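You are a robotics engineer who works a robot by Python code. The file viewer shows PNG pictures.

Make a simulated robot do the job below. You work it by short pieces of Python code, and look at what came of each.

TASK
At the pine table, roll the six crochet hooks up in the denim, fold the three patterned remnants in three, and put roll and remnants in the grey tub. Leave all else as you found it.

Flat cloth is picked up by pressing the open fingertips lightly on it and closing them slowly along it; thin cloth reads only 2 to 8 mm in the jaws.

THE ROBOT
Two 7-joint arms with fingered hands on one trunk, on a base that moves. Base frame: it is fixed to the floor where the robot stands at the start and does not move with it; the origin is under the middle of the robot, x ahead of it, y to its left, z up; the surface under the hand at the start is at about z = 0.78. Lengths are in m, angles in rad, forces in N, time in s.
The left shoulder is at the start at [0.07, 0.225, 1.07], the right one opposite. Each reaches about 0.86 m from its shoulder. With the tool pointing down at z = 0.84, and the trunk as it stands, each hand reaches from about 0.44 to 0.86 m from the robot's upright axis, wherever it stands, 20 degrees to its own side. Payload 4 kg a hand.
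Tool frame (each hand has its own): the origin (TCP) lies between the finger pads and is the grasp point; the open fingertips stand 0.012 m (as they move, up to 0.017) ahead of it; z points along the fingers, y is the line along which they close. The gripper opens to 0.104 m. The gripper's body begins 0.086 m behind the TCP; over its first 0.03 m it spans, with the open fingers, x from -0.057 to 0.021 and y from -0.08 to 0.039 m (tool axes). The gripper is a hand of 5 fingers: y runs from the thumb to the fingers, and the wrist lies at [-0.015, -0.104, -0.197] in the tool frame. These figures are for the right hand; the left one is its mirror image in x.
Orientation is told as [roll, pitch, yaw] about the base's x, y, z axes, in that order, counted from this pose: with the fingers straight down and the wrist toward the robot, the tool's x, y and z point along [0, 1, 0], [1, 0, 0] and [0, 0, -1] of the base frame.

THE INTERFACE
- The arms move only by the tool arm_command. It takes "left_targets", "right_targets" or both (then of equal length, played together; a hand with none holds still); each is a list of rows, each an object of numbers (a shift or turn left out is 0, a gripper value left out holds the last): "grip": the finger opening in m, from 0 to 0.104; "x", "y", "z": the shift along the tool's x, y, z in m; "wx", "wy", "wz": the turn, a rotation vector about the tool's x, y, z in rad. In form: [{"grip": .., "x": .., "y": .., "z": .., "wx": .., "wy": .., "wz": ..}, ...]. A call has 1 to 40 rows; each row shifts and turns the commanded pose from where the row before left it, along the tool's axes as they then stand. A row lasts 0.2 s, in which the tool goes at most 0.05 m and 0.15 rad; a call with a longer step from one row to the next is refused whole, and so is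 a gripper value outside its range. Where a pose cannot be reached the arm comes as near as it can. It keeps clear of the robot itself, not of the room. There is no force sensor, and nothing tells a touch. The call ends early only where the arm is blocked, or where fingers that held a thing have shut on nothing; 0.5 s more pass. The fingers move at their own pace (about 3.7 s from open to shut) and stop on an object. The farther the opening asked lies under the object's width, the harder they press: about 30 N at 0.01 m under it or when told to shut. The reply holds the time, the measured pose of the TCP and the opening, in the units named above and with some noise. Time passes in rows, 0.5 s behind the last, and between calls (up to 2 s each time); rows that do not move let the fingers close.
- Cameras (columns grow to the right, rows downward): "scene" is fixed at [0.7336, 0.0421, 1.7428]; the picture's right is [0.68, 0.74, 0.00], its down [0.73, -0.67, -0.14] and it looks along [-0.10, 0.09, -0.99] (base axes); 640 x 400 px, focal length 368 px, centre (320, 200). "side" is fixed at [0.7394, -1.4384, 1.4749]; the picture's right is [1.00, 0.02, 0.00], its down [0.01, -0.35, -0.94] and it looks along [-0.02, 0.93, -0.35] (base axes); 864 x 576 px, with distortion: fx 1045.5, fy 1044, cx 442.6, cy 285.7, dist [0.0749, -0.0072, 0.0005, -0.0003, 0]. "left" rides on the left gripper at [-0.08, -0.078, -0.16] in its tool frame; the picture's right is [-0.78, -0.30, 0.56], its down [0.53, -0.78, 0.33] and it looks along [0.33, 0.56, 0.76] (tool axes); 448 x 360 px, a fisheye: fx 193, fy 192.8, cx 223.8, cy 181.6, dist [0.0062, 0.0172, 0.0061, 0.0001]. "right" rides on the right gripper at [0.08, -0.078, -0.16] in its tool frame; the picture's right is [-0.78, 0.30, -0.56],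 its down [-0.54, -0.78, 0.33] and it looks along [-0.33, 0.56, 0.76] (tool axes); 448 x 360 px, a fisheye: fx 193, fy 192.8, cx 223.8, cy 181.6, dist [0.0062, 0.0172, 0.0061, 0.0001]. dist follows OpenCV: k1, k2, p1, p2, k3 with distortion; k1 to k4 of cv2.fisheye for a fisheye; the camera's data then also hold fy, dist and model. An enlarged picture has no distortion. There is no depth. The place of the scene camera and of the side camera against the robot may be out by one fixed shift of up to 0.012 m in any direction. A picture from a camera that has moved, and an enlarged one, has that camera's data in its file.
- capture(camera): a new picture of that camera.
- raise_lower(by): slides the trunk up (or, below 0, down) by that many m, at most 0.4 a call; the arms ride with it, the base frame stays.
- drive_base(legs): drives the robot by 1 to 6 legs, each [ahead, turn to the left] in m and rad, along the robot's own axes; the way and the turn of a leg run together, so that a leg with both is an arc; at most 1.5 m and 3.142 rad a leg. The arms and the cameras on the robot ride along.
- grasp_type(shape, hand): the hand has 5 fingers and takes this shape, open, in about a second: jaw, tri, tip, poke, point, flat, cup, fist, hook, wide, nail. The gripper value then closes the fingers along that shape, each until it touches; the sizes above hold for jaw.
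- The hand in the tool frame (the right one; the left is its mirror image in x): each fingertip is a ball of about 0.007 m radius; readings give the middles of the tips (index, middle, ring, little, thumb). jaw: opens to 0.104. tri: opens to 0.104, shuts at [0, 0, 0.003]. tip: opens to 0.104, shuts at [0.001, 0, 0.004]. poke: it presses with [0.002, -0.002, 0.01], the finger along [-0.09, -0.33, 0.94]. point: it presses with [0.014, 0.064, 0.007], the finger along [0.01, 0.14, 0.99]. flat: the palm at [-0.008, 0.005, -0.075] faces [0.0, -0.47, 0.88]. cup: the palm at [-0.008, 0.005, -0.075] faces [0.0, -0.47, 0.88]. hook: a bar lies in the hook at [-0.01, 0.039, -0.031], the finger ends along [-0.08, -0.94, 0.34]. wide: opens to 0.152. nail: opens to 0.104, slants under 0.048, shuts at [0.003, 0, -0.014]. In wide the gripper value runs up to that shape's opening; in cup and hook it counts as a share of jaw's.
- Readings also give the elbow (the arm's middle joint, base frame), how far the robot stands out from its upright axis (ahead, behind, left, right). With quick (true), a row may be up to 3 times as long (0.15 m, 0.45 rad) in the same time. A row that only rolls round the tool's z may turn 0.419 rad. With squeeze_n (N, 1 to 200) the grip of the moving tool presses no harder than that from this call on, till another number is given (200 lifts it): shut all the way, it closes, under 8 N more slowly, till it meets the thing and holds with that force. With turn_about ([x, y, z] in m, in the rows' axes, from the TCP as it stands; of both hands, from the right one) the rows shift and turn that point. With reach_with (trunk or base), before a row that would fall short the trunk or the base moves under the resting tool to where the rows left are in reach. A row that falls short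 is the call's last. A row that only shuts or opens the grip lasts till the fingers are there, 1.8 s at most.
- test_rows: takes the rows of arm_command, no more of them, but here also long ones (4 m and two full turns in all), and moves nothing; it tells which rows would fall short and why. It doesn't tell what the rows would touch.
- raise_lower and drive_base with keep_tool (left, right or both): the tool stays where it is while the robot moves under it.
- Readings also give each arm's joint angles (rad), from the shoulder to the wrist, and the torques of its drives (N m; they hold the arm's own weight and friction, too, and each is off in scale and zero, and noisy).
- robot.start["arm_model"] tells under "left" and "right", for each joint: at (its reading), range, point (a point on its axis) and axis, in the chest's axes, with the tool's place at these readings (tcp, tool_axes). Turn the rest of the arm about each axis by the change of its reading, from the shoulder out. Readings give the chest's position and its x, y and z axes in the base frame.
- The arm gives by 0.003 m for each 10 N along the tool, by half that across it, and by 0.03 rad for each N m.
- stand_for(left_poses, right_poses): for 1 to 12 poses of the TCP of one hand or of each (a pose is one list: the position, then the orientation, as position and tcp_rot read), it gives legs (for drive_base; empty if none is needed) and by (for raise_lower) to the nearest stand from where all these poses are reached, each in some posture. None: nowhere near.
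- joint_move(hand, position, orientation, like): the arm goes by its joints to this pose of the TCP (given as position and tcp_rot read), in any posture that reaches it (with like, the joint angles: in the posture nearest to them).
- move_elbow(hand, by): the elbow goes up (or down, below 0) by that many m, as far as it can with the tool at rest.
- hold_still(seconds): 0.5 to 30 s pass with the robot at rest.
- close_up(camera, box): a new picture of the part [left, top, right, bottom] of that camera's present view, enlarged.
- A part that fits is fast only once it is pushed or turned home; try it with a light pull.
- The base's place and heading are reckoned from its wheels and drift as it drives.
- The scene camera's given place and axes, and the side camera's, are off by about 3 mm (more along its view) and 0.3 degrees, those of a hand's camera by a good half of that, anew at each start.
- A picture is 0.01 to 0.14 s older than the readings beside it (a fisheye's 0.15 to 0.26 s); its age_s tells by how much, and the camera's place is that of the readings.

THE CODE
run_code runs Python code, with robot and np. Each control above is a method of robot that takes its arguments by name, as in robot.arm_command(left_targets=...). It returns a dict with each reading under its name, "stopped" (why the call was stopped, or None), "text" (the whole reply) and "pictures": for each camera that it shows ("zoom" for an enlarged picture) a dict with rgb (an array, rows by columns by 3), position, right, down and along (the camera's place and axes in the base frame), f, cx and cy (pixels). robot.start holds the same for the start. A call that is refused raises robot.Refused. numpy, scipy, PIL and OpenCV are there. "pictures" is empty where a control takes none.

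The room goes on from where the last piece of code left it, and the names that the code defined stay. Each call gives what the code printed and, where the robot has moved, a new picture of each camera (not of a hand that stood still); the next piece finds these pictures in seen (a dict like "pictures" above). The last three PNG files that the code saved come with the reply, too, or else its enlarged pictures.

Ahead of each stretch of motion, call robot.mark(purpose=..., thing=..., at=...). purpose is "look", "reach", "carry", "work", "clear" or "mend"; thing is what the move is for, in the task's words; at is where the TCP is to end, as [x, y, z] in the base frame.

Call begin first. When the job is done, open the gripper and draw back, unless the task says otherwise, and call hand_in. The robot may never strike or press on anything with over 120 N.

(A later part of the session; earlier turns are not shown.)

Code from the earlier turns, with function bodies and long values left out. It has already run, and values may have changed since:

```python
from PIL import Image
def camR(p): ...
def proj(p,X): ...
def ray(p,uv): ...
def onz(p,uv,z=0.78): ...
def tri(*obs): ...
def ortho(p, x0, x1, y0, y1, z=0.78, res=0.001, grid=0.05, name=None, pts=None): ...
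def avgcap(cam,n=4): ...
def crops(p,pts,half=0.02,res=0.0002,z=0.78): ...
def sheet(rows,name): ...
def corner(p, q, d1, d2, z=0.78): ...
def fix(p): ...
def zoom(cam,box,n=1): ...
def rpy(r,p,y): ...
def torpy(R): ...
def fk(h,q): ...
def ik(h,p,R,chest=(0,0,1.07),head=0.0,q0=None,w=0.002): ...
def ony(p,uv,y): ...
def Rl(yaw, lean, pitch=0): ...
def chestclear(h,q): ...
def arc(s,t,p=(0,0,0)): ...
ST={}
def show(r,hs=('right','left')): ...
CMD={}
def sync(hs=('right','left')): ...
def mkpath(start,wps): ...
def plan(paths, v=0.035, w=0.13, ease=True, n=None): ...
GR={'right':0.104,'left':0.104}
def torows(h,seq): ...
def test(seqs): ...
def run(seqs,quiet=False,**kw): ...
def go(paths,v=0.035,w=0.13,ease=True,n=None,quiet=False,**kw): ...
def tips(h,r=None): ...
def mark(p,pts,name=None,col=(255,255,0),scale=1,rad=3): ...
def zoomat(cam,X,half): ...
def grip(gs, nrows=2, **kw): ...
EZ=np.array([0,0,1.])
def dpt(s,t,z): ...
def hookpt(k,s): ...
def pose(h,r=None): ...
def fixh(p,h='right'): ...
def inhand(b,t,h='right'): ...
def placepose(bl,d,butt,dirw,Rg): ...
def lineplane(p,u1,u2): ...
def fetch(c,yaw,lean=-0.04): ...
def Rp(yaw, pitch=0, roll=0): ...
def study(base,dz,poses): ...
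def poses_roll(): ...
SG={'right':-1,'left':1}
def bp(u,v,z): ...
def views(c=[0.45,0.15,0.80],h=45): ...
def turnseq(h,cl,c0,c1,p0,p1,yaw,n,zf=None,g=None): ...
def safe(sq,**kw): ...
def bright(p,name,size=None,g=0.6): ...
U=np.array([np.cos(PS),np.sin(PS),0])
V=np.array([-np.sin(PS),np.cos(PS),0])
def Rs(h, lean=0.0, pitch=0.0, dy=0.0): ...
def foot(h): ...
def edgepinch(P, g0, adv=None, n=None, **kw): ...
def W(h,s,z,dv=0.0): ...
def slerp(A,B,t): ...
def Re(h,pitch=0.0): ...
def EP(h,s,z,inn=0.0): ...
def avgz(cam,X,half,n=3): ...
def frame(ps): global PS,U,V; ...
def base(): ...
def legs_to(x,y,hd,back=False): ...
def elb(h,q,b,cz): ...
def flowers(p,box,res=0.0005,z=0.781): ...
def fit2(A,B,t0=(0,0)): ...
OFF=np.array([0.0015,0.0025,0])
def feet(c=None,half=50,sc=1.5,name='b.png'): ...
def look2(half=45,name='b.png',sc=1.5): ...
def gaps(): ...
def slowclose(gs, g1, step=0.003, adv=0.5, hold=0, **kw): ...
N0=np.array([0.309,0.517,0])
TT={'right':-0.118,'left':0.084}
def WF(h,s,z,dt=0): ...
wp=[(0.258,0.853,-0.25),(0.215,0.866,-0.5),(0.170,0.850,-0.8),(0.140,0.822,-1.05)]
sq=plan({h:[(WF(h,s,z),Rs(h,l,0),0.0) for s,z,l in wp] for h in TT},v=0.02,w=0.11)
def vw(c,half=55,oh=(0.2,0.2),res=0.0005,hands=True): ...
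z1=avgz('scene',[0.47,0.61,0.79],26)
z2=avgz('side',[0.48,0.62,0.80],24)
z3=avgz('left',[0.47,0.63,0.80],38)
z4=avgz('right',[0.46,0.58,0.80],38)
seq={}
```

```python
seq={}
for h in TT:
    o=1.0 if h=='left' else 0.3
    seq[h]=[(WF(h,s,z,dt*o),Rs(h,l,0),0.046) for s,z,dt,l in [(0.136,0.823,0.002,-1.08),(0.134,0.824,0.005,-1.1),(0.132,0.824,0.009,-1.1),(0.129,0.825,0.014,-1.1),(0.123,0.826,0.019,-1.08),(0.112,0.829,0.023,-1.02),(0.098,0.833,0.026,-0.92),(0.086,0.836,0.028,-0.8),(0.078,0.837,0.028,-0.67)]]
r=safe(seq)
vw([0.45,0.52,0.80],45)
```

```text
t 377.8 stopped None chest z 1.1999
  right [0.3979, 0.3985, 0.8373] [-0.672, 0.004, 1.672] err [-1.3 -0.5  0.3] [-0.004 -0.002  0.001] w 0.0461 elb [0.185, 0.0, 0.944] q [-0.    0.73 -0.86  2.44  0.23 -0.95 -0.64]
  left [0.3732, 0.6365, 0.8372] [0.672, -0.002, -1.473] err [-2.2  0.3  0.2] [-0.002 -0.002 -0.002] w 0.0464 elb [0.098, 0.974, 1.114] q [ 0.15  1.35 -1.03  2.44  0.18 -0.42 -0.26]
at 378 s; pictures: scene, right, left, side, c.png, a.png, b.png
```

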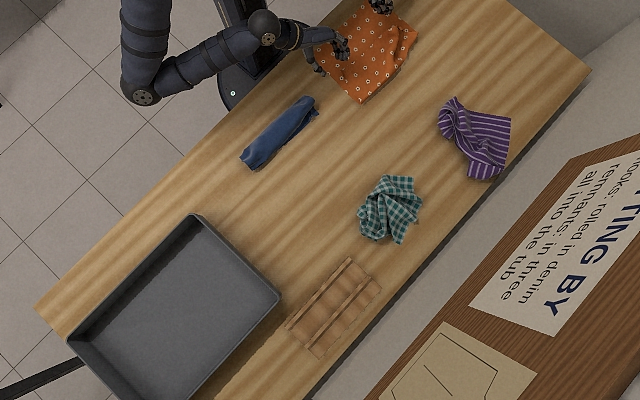

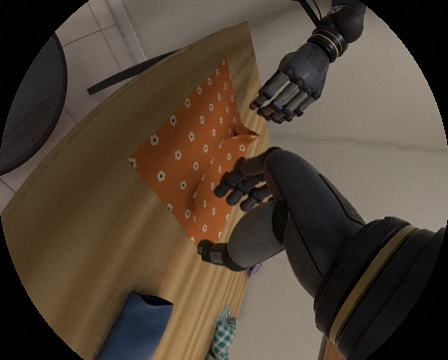

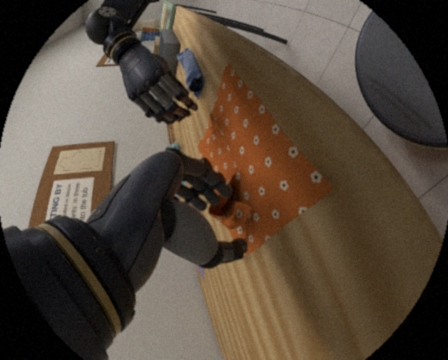

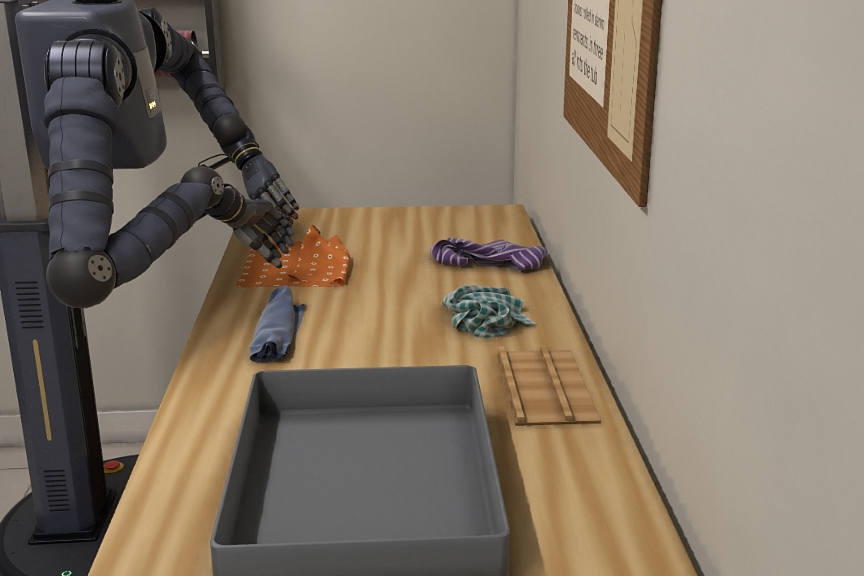

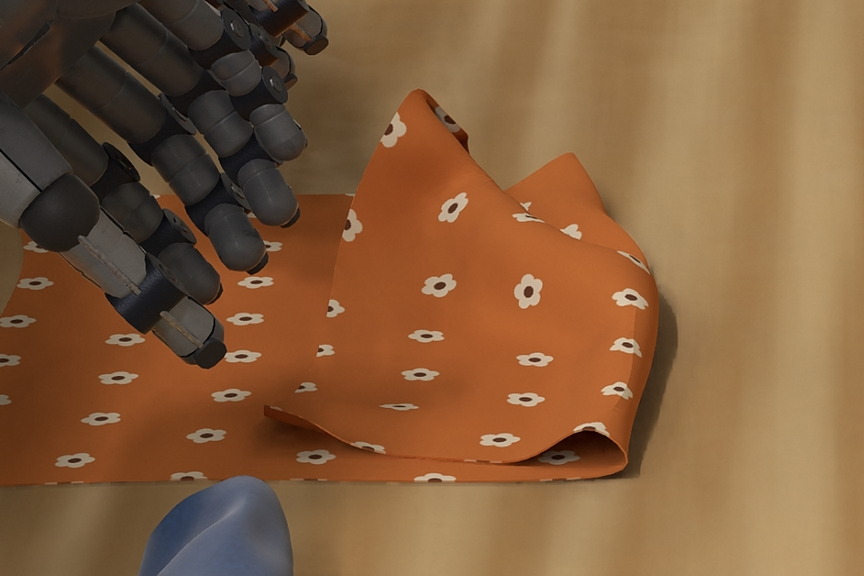

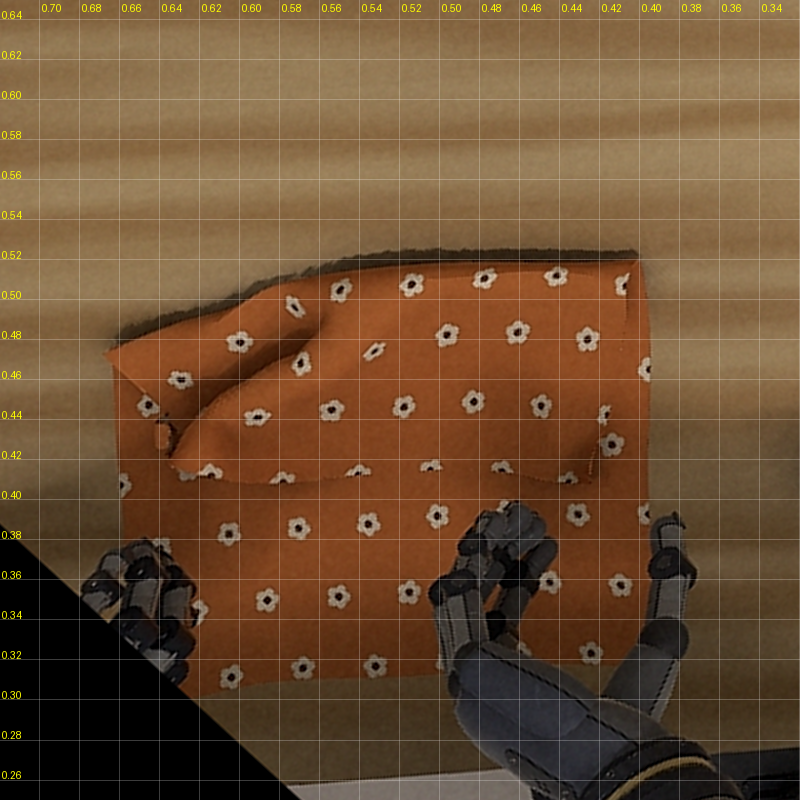

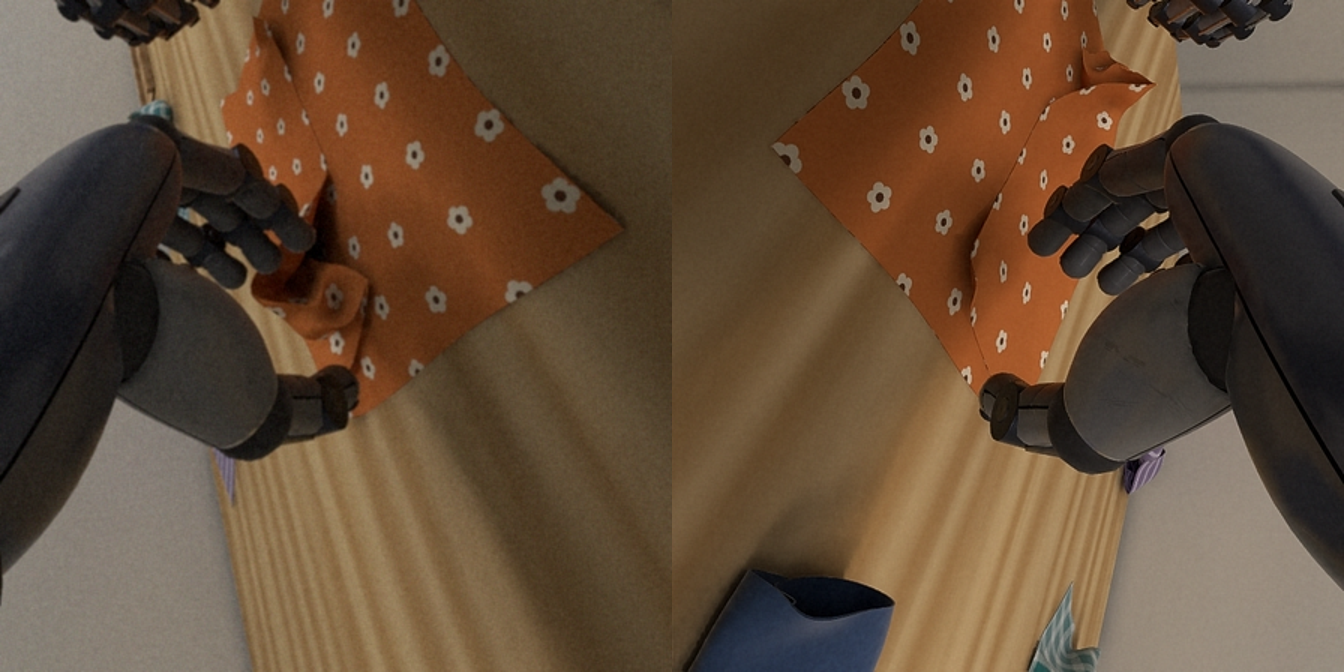

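```python
c=[0.435,0.615,0.80]
z1=avgz('scene',c,20);z2=avgz('side',c,22);z3=avgz('left',c,30);z4=fixh(avgz('right',c,30))
sheet([[bright(z1,None,(864,540),0.8),bright(z2,None,(864,576),0.8)],[bright(z3,None,(672,672),0.55),bright(z4,None,(672,672),0.6)]],'a.png')
```

```text
at 378 s; pictures: a.png
```

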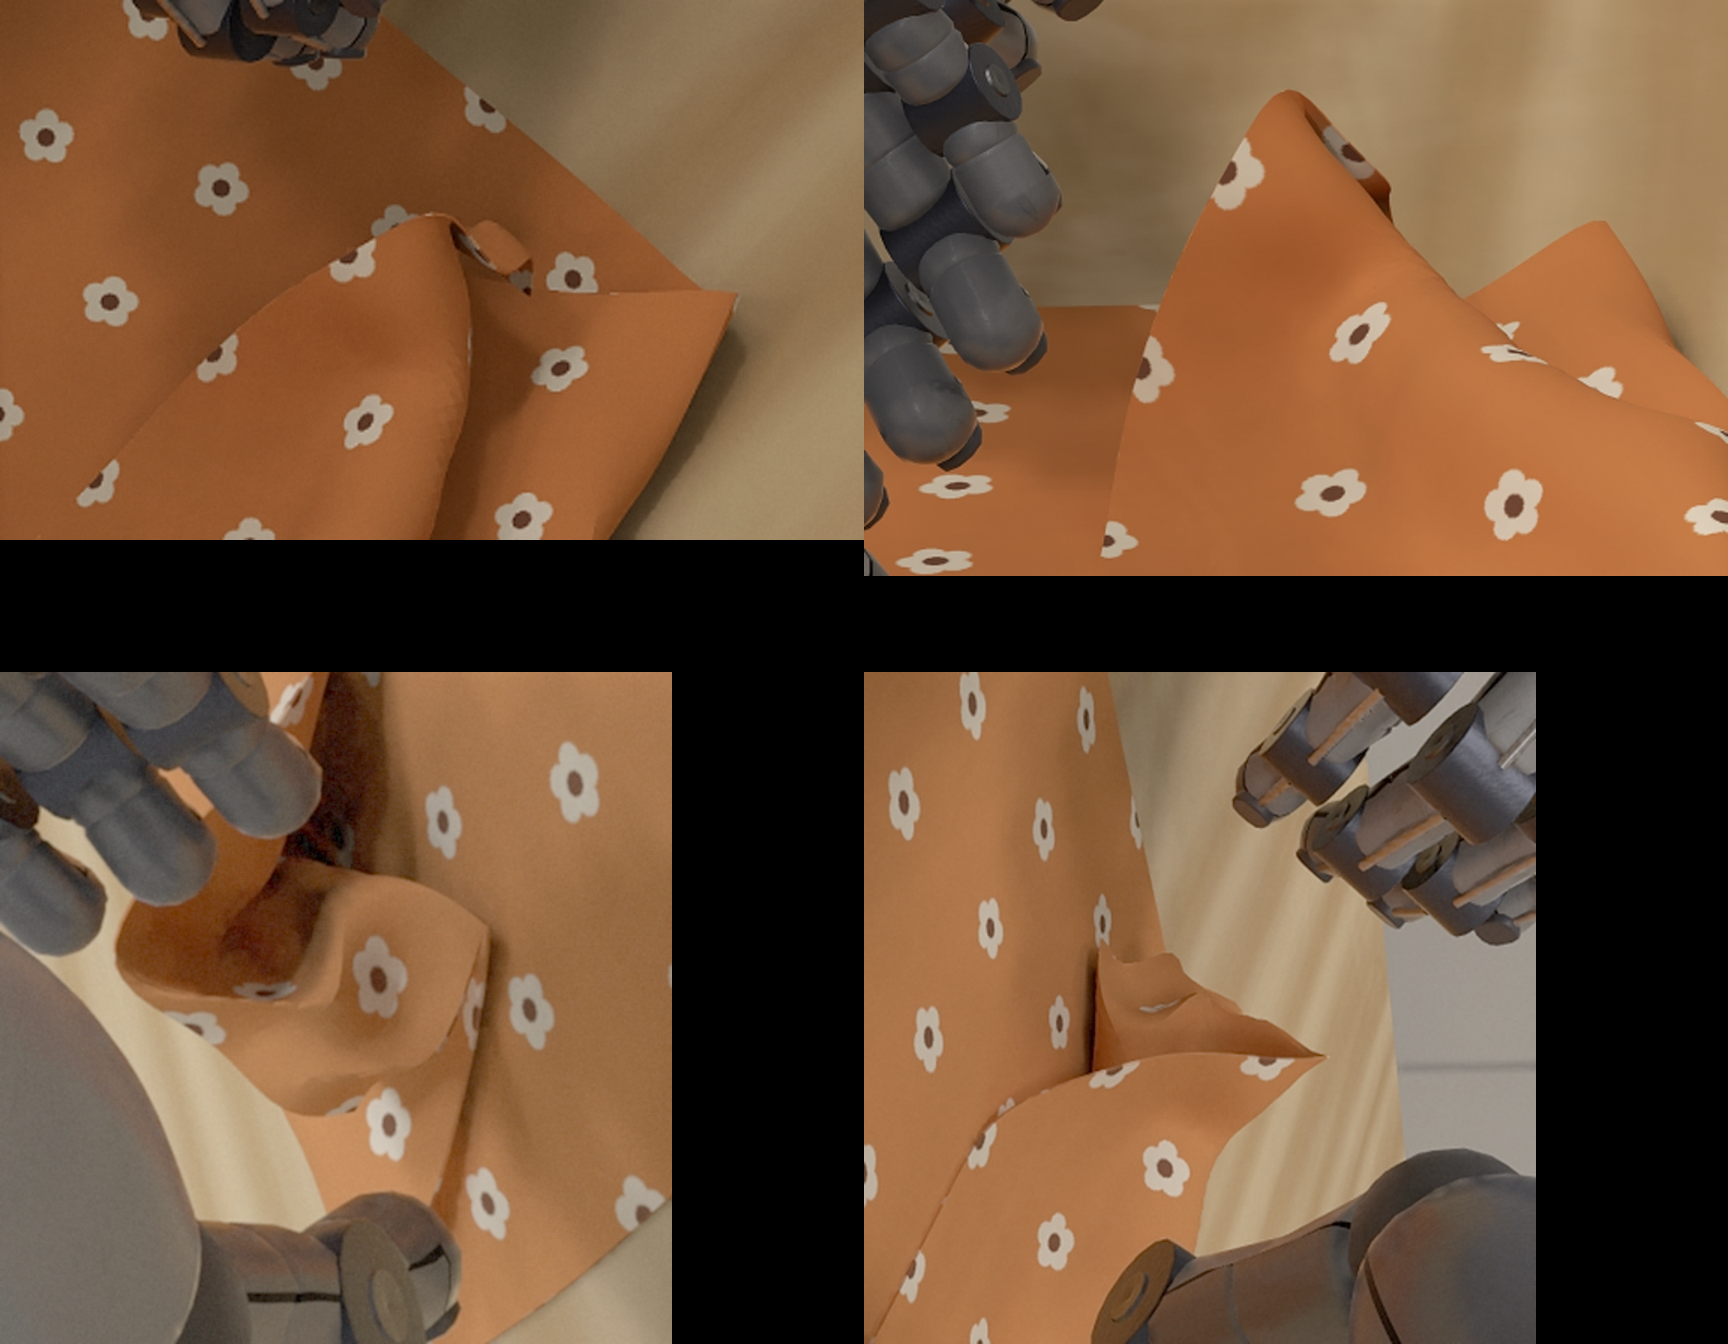

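```python
def W_(p):
    q=dict(p);q['position']=np.array(p['position'])+OFF;return q
s1,s2=W_(z1),W_(z2)
print('peak',tri((s1,(437/1.35,214/1.35)),(s2,(427,90)),(z4,(462/1.5,384/1.5))))
print('tip',tri((s1,(531/1.35,293/1.35)),(z3,(358/1.5,440/1.5))))
print('tip2',tri((s1,(530/1.35,262/1.35)),(z3,(300/1.5,440/1.5))))
print('bend',tri((s1,(530/1.35,262/1.35)),(s2,(526,190))))
print('foot',tri((z4,(238/1.5,272/1.5)),(z3,(487/1.5,255/1.5))))
X=tri((s1,(531/1.35,293/1.35)),(z3,(358/1.5,440/1.5)))[0]
sheet([[mark(s1,[X],scale=1.35),mark(s2,[X])],[mark(z3,[X],scale=1.5),mark(z4,[X],scale=1.5)]],'a.png')
```

```text
peak (array([0.437 , 0.6071, 0.836 ]), [0.0015, 0.002, 0.0015])
tip (array([0.4498, 0.6304, 0.7958]), [0.0013, 0.0013])
tip2 (array([0.4481, 0.6288, 0.8064]), [0.001, 0.001])
bend (array([0.4507, 0.6241, 0.816 ]), [0.0005, 0.0005])
foot (array([0.4105, 0.616 , 0.7845]), [0.001, 0.001])
at 378 s; pictures: a.png
```

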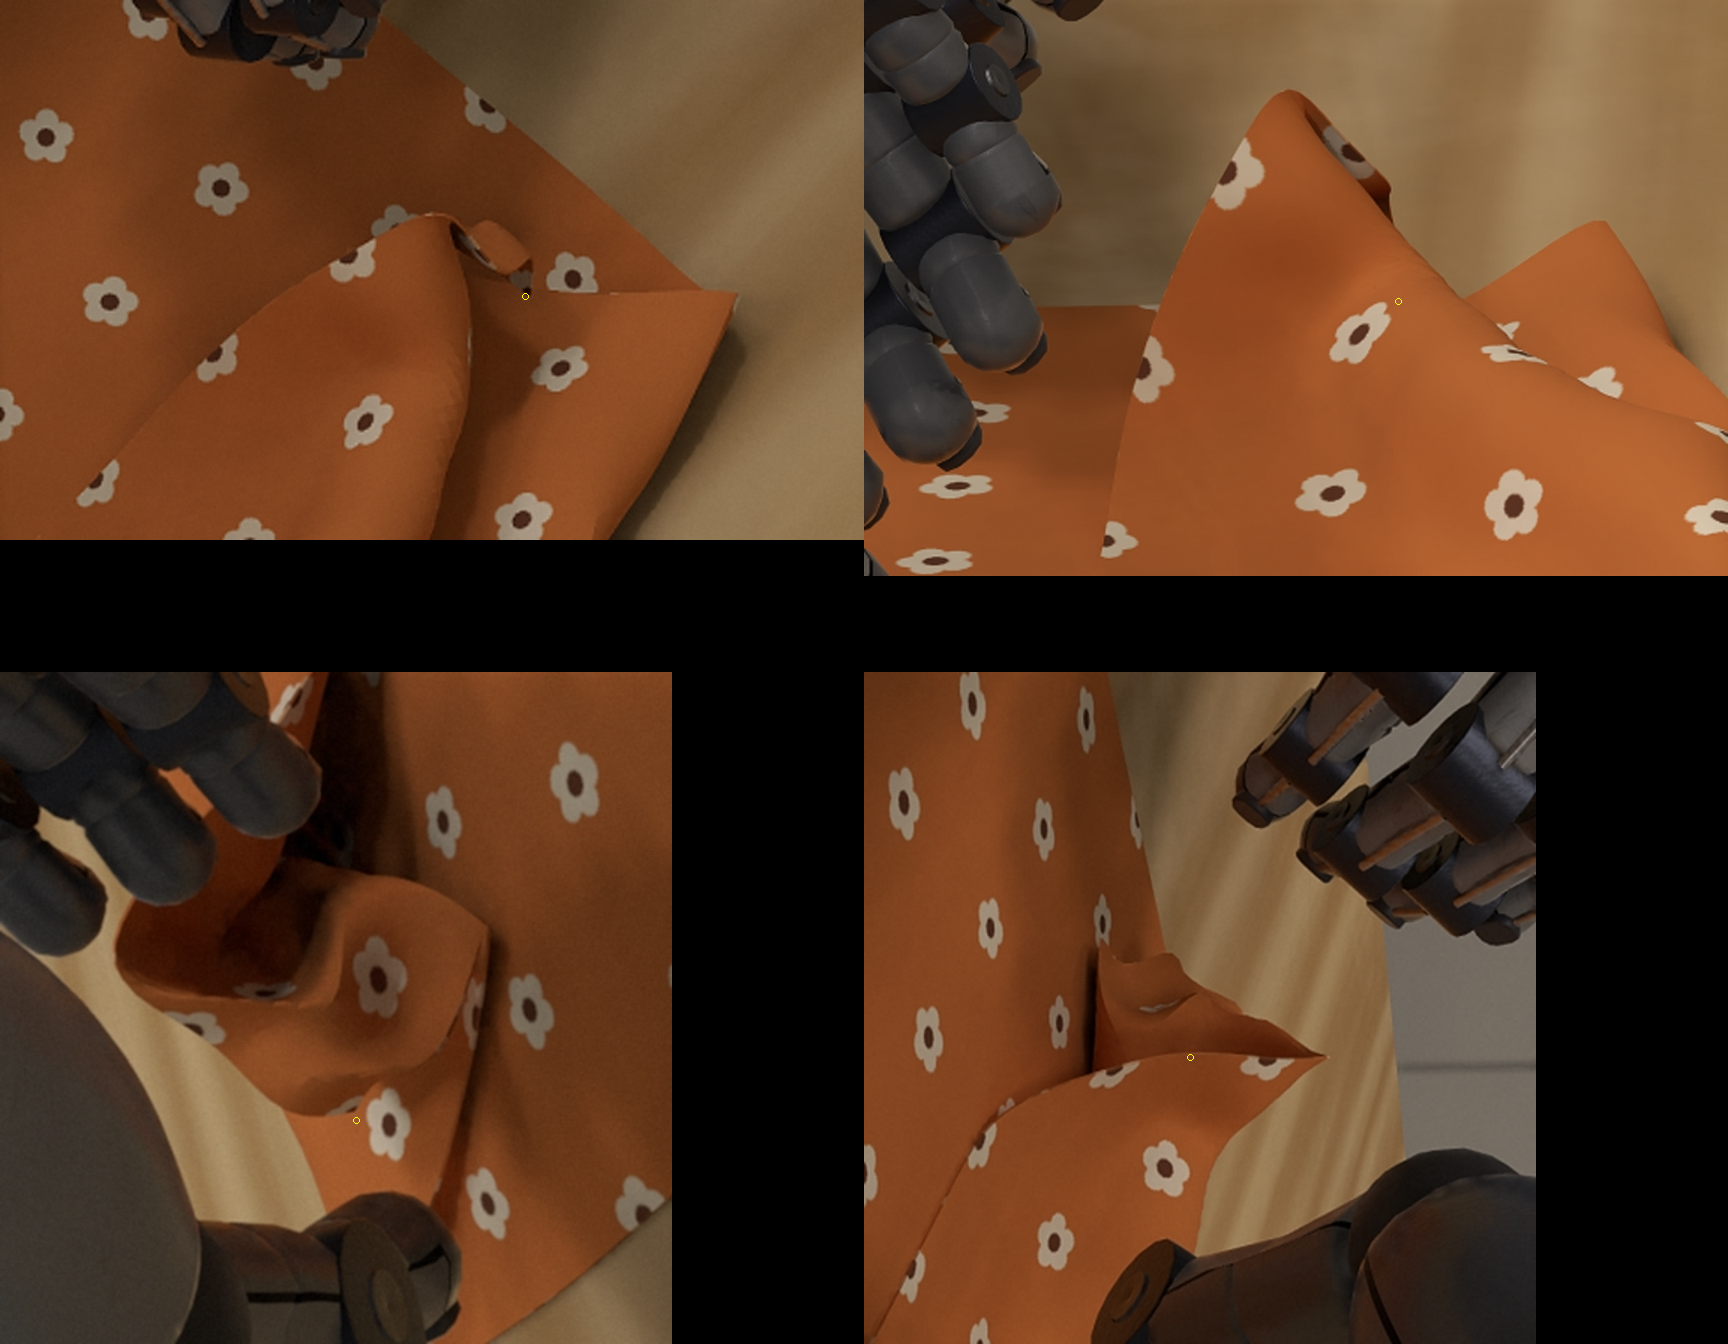

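```python
print(ST['r']['clock'],{h:CMD[h][0].round(3) for h in CMD},GR)
robot.mark(purpose='mend',thing='orange flowered remnant',at=[0.446,0.628,0.807])
h='left'
def RL_(l,dy=0.0): return Rs('left',l,0,dy)
paths={h:[(np.array([0.41,0.645,0.866]),RL_(-0.35),0.024),(np.array([0.468,0.636,0.856]),RL_(0.05),0.024),(np.array([0.472,0.633,0.816]),RL_(0.2),0.024),(np.array([0.449,0.629,0.808]),RL_(0.2),0.024)]}
sq=plan(paths,v=[0.025,0.025,0.018,0.009],w=0.14)
r=safe(sq)
c=[0.442,0.622,0.803]
z3=avgz('left',c,30);z4=fixh(avgz('right',c,30));z2=avgz('side',c,22)
sheet([[bright(z3,None,(600,600),0.55),bright(z4,None,(600,600),0.6),bright(z2,None,(600,400),0.7)]],'a.png');print(tips('left').round(4))
```

```text
377.8 {'right': array([0.399, 0.399, 0.837]), 'left': array([0.375, 0.636, 0.837])} {'right': 0.046, 'left': 0.046}
t 380.7 stopped None chest z 1.1996
  left [0.4471, 0.6286, 0.808] [-0.201, -0.002, -1.475] err [-1.9 -0.4 -0. ] [-0.002  0.001 -0.004] w 0.0223 elb [0.244, 0.918, 1.054] q [ 0.81  0.91 -1.18  1.75  1.72 -1.13 -0.91]
[[0.4416 0.6092 0.8052]
 [0.4587 0.6096 0.8027]
 [0.4756 0.6112 0.8013]
 [0.4921 0.6118 0.811 ]
 [0.4444 0.6492 0.8046]]
at 381 s; pictures: scene, left, side, a.png
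```

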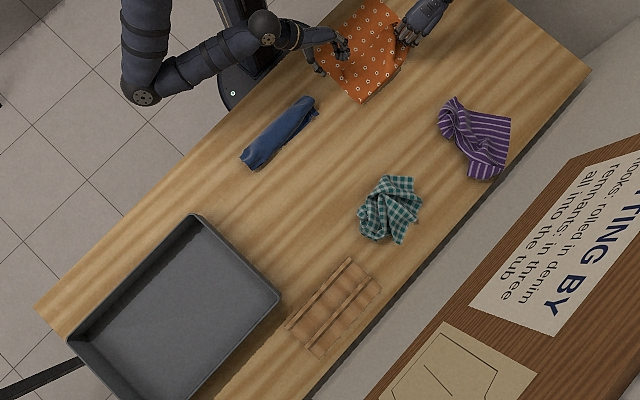

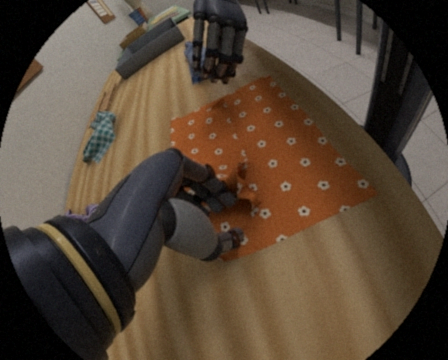

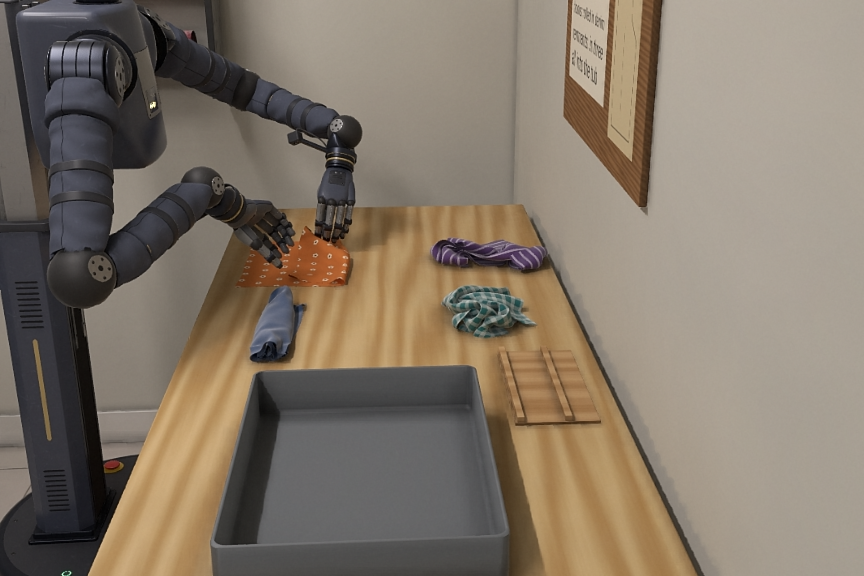

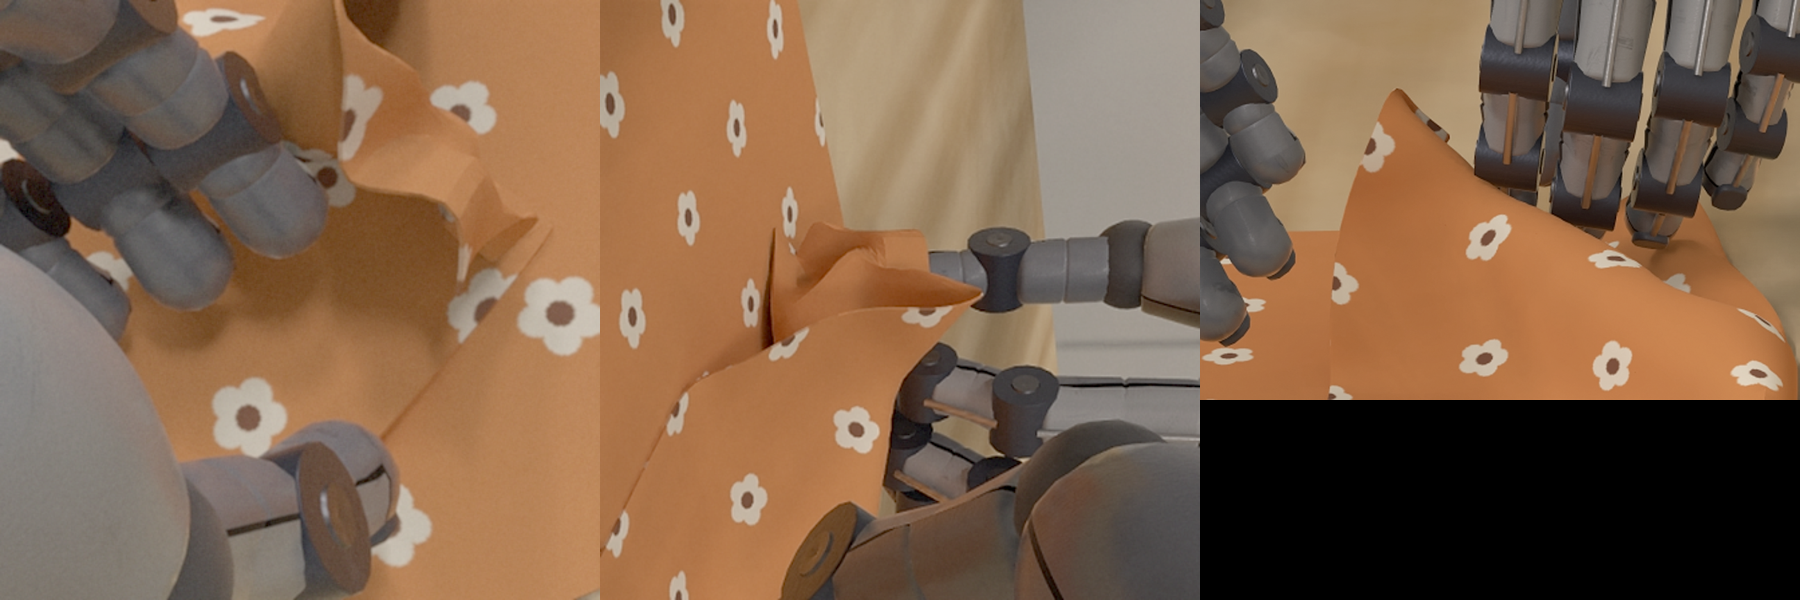

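```python
z1=W_(avgz('scene',[0.43,0.615,0.80],20));s2=W_(z2)
sheet([[bright(z1,None,(864,540),0.8),bright(s2,None,(864,576),0.8)],[bright(z3,None,(672,672),0.55),bright(z4,None,(672,672),0.6)]],'a.png')
k=448/600
for uv in [(460,278),(445,205),(345,185),(335,20),(540,218)]:
    print(uv,[onz(z3,(uv[0]*k,uv[1]*k),z).round(4).tolist() for z in (0.785,0.80,0.815)])
```

```text
(460, 278) [[0.4239, 0.6209, 0.785], [0.4215, 0.6271, 0.8], [0.4192, 0.6333, 0.815]]
(445, 205) [[0.4226, 0.6094, 0.785], [0.4204, 0.6165, 0.8], [0.4181, 0.6236, 0.815]]
(345, 185) [[0.4362, 0.6003, 0.785], [0.4329, 0.6081, 0.8], [0.4296, 0.6159, 0.815]]
(335, 20) [[0.4302, 0.572, 0.785], [0.4273, 0.582, 0.8], [0.4245, 0.5919, 0.815]]
(540, 218) [[0.4104, 0.6166, 0.785], [0.409, 0.6231, 0.8], [0.4077, 0.6297, 0.815]]
at 381 s; pictures: a.png
```

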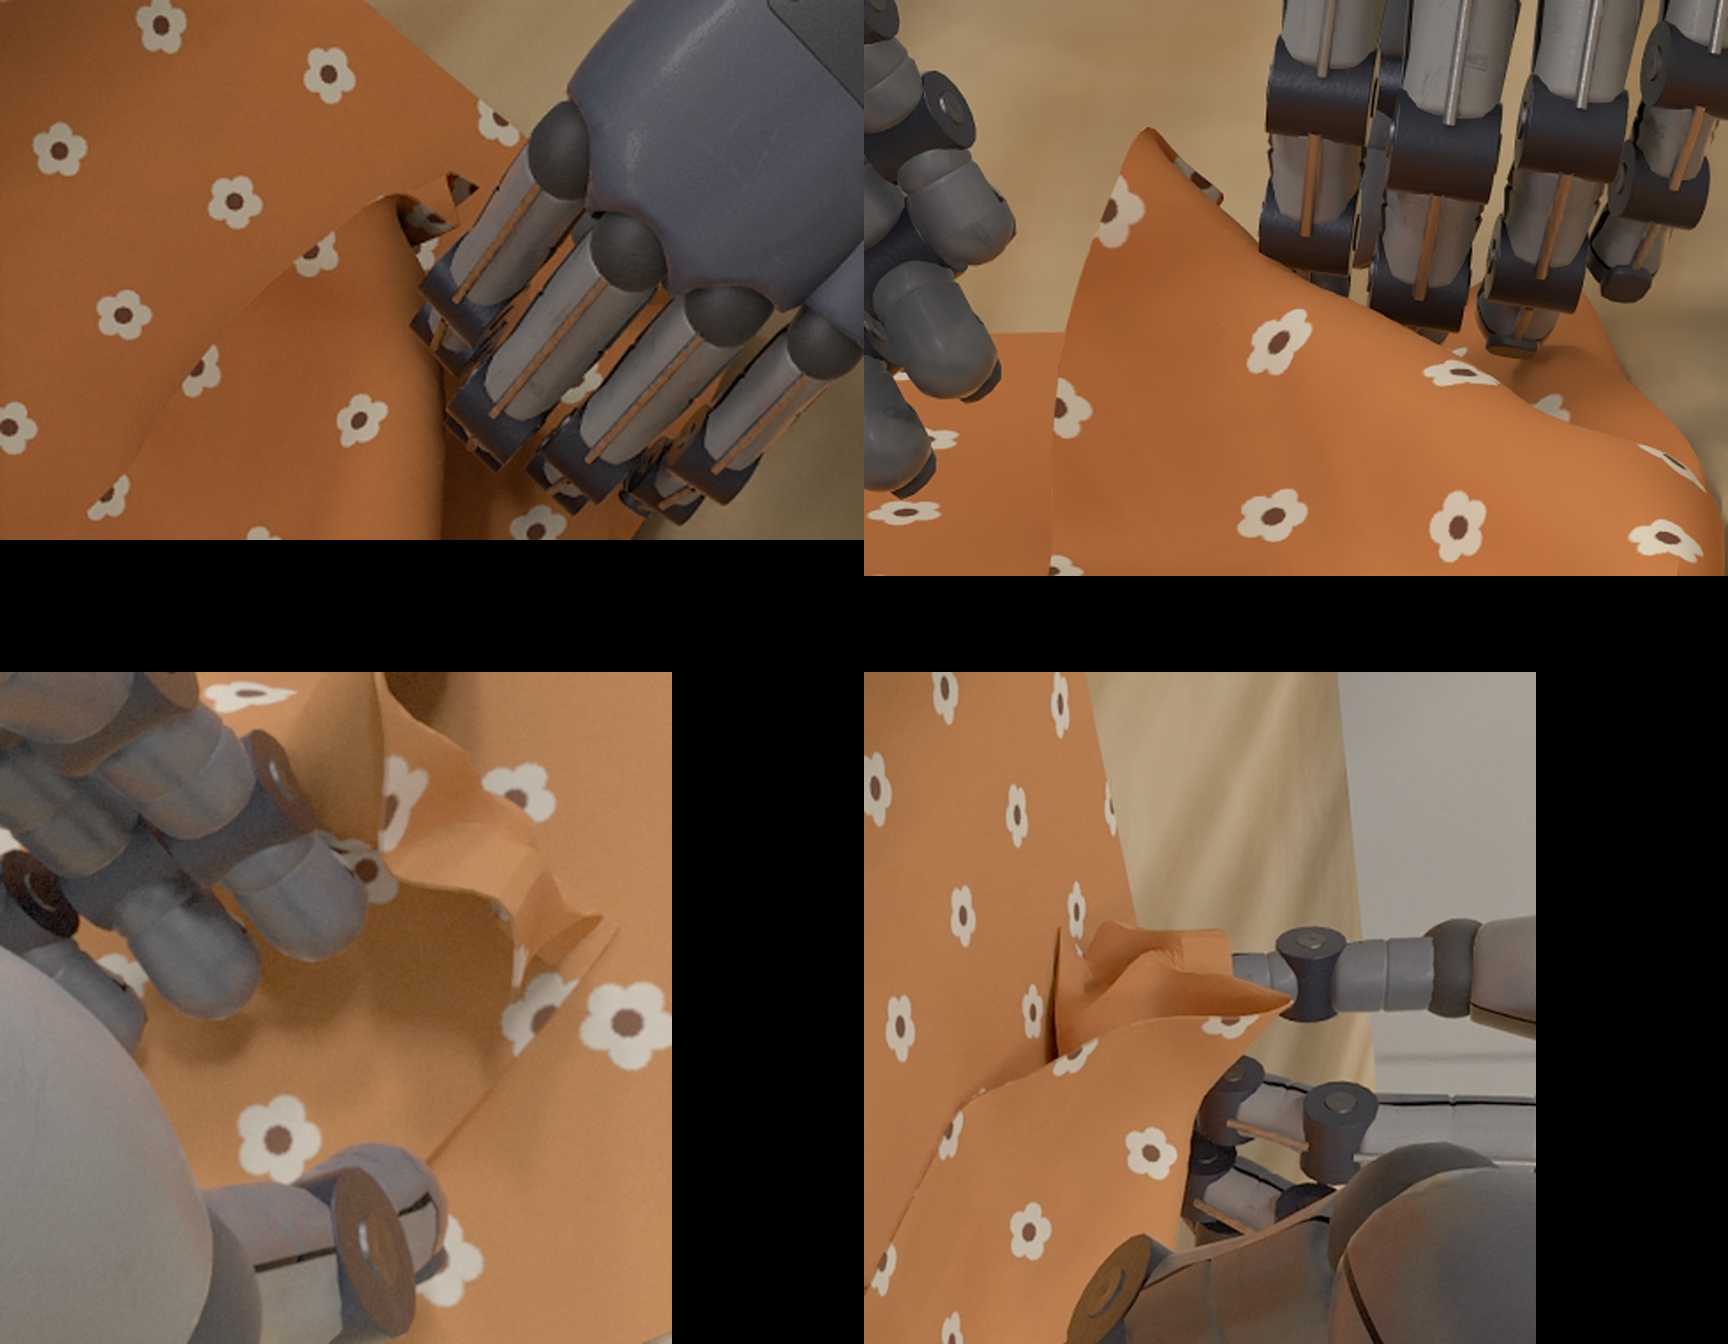

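```python
print('tip',tri((z1,(478/1.35,188/1.35)),(z3,(520/1.5,315/1.5))))
print('bend',tri((z1,(447/1.35,174/1.35)),(z3,(505/1.5,228/1.5)),(z4,(362/1.5,258/1.5))))
paths={'left':[(np.array([0.443,0.648,0.813]),Rp(-0.95,0,0.05),0.028),(np.array([0.422,0.652,0.812]),Rp(-0.15,0),0.028),(np.array([0.422,0.629,0.810]),Rp(0.0,0),0.028)]}
r=safe(plan(paths,v=[0.015,0.015,0.009],w=0.14))
c=[0.421,0.625,0.805]
z3=avgz('left',c,30);z4=fixh(avgz('right',c,30));z2=avgz('side',c,22)
sheet([[bright(z3,None,(600,600),0.55),bright(z4,None,(600,600),0.6),bright(z2,None,(600,400),0.7)]],'a.png');print(tips('left').round(4))
```

```text
tip (array([0.4228, 0.6319, 0.807 ]), [0.0031, 0.0031])
bend (array([0.4189, 0.6253, 0.8154]), [0.003, 0.0022, 0.0015])
t 384.0 stopped None chest z 1.1993
  left [0.4206, 0.6286, 0.8109] [-0.004, -0.003, -0.002] err [-1.4 -0.4  0.9] [-0.004 -0.003 -0.002] w 0.0258 elb [0.159, 0.913, 1.0001] q [ 0.32  0.92 -1.01  2.35  0.16 -1.34  1.13]
[[0.4411 0.6223 0.8072]
 [0.4409 0.6398 0.8071]
 [0.4414 0.6555 0.81  ]
 [0.4443 0.6716 0.8232]
 [0.3982 0.6292 0.8078]]
at 384 s; pictures: scene, left, side, a.png
```

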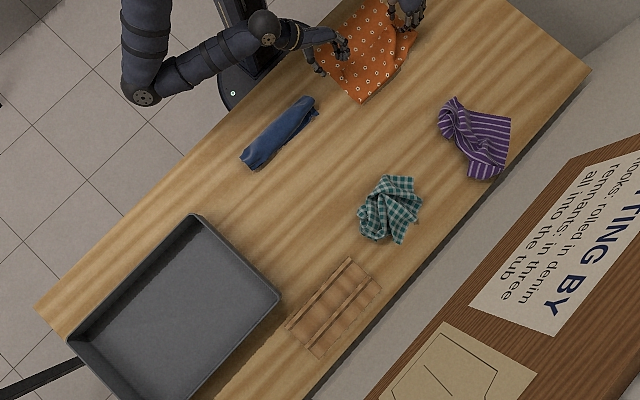

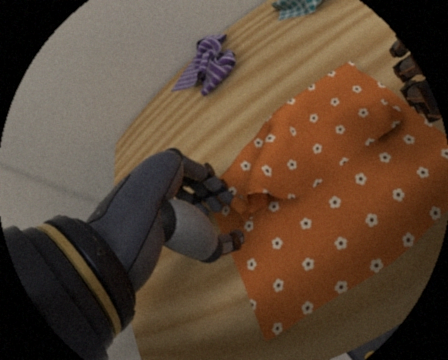

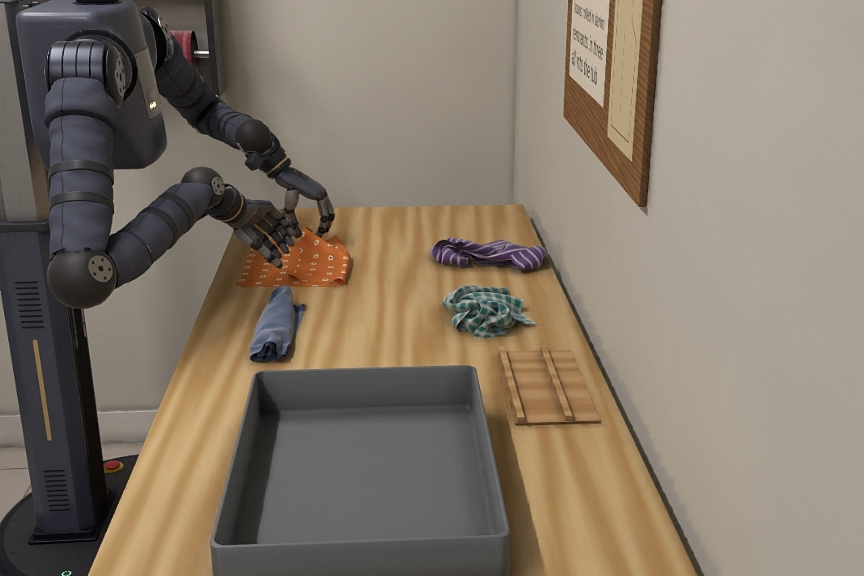

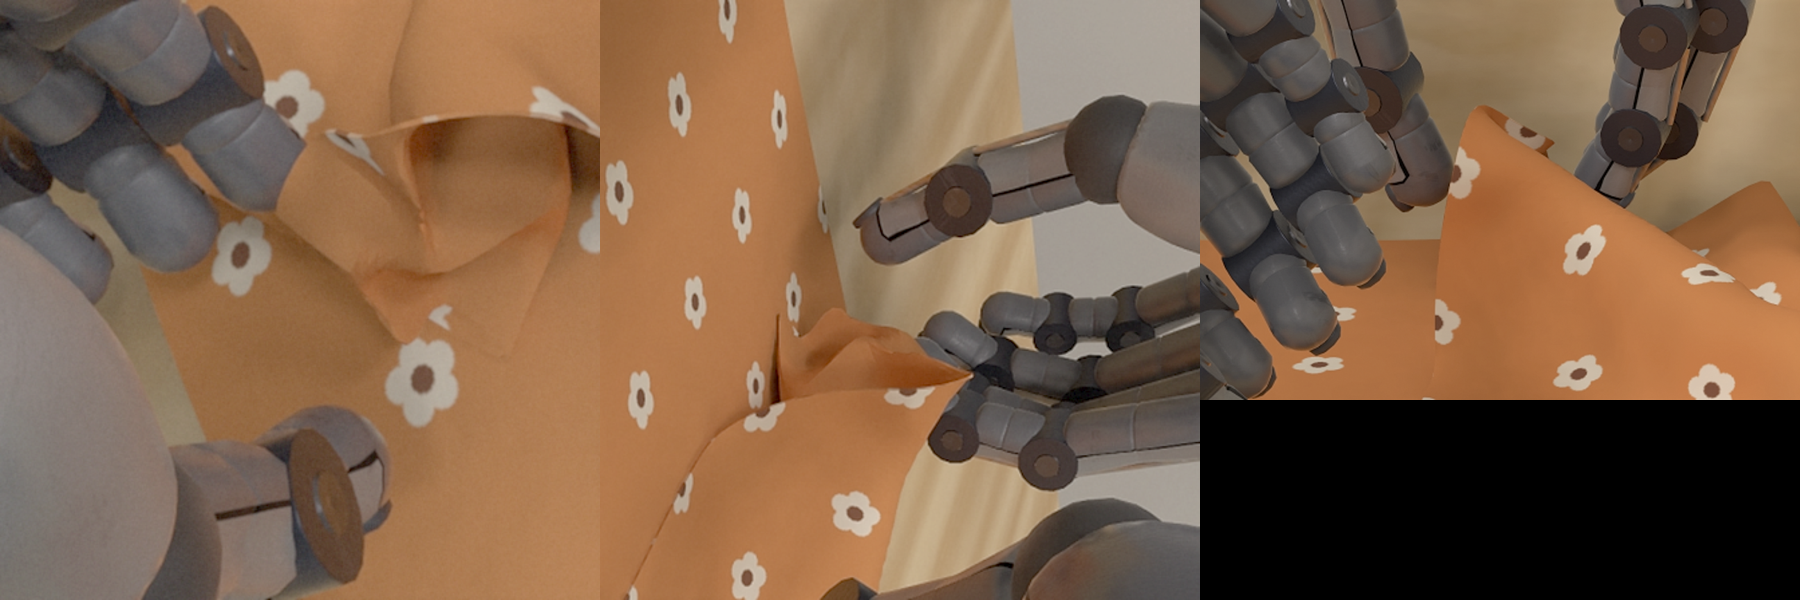

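```python
R_=Rp(0,0);z=0.810
seq=[(np.array([x,y,z]),R_,g) for x,y,g in [(0.427,0.629,0.040),(0.431,0.628,0.040),(0.432,0.623,0.040),(0.432,0.617,0.040),(0.430,0.615,0.034),(0.427,0.616,0.028),(0.424,0.619,0.022),(0.421,0.623,0.018),(0.419,0.626,0.018)]]
r=safe({'left':seq})
z3=avgz('left',c,30);z4=fixh(avgz('right',c,30));z1=avgz('scene',c,20)
sheet([[bright(z3,None,(600,600),0.55),bright(z4,None,(600,600),0.6),bright(z1,None,(600,375),0.7)]],'a.png');print(tips('left').round(4))
```

```text
t 386.3 stopped None chest z 1.1993
  left [0.4175, 0.6261, 0.8101] [-0.002, -0.003, -0.004] err [-1.5  0.1  0.1] [-0.002 -0.003 -0.004] w 0.0168 elb [0.158, 0.911, 0.997] q [ 0.31  0.91 -1.01  2.36  0.14 -1.35  1.13]
[[0.4305 0.62   0.8073]
 [0.4327 0.6369 0.8074]
 [0.4297 0.6531 0.8089]
 [0.4318 0.6688 0.8222]
 [0.407  0.625  0.8085]]
at 386 s; pictures: scene, left, side, a.png
```

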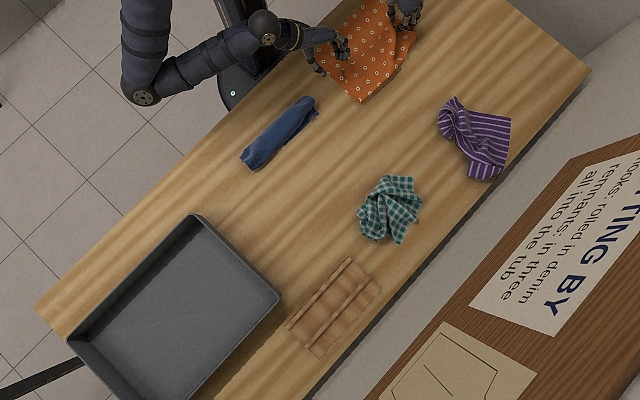

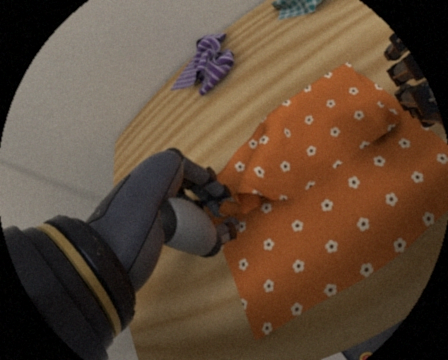

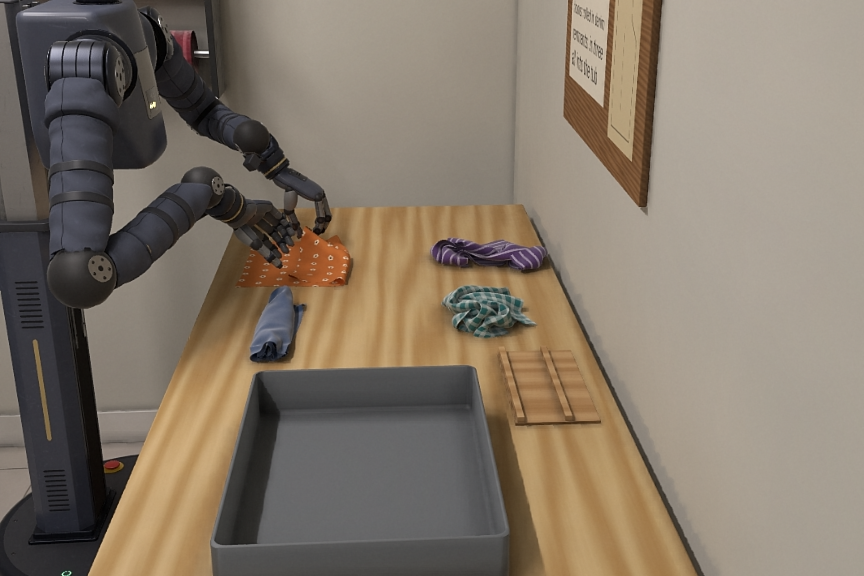

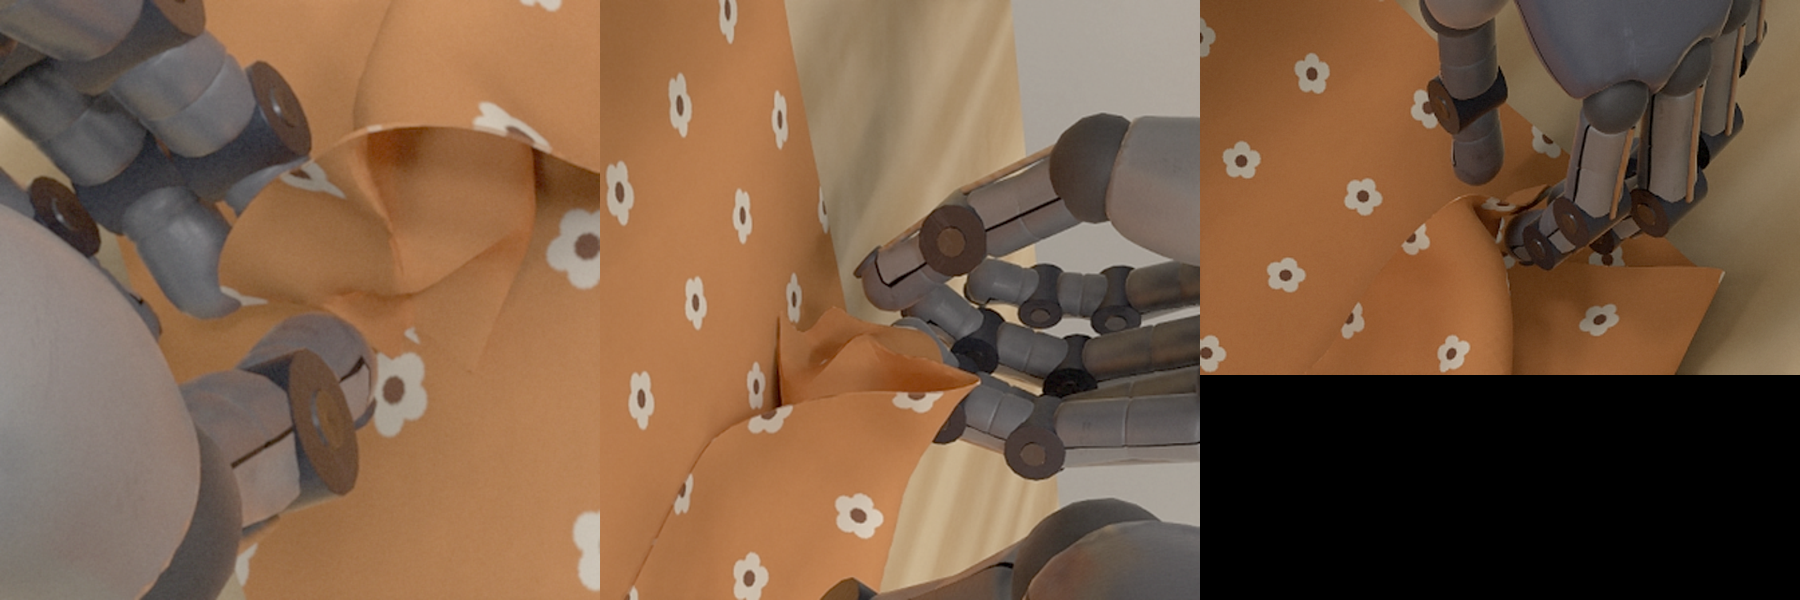

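```python
p=np.array([0.421,0.626,0.808])
r=safe({'left':[(p,R_,0.010),(p,R_,0.004),(p,R_,0.0),(p,R_,0.0),(p,R_,0.0)]},squeeze_n=25);gaps()
r=safe(plan({'left':[(np.array([0.428,0.640,0.835]),Rp(0.0,0),0.0),(np.array([0.452,0.662,0.872]),Rp(0.0,0),0.0)]},v=0.013));gaps()
vw([0.45,0.58,0.81],40)
```

```text
t 388.1 stopped None chest z 1.1993
  left [0.4193, 0.6258, 0.8082] [-0.002, -0.003, -0.004] err [-1.7 -0.2  0.2] [-0.002 -0.003 -0.004] w 0.0035 elb [0.159, 0.91, 0.9959] q [ 0.31  0.9  -1.01  2.35  0.14 -1.35  1.13]
right i-t 0.062 m-t 0.0622 w 0.0461
left i-t 0.0127 m-t 0.0113 w 0.0035
t 390.2 stopped None chest z 1.1993
  left [0.4501, 0.6616, 0.8723] [-0.004, -0.003, -0.004] err [-1.9 -0.4  0.3] [-0.004 -0.003 -0.004] w 0.0032 elb [0.173, 0.934, 1.035] q [ 0.45  1.01 -0.87  2.39  0.43 -1.38  1.04]
right i-t 0.062 m-t 0.0622 w 0.0461
left i-t 0.0131 m-t 0.0106 w 0.0032
at 390 s; pictures: scene, left, side, c.png, a.png, b.png
```

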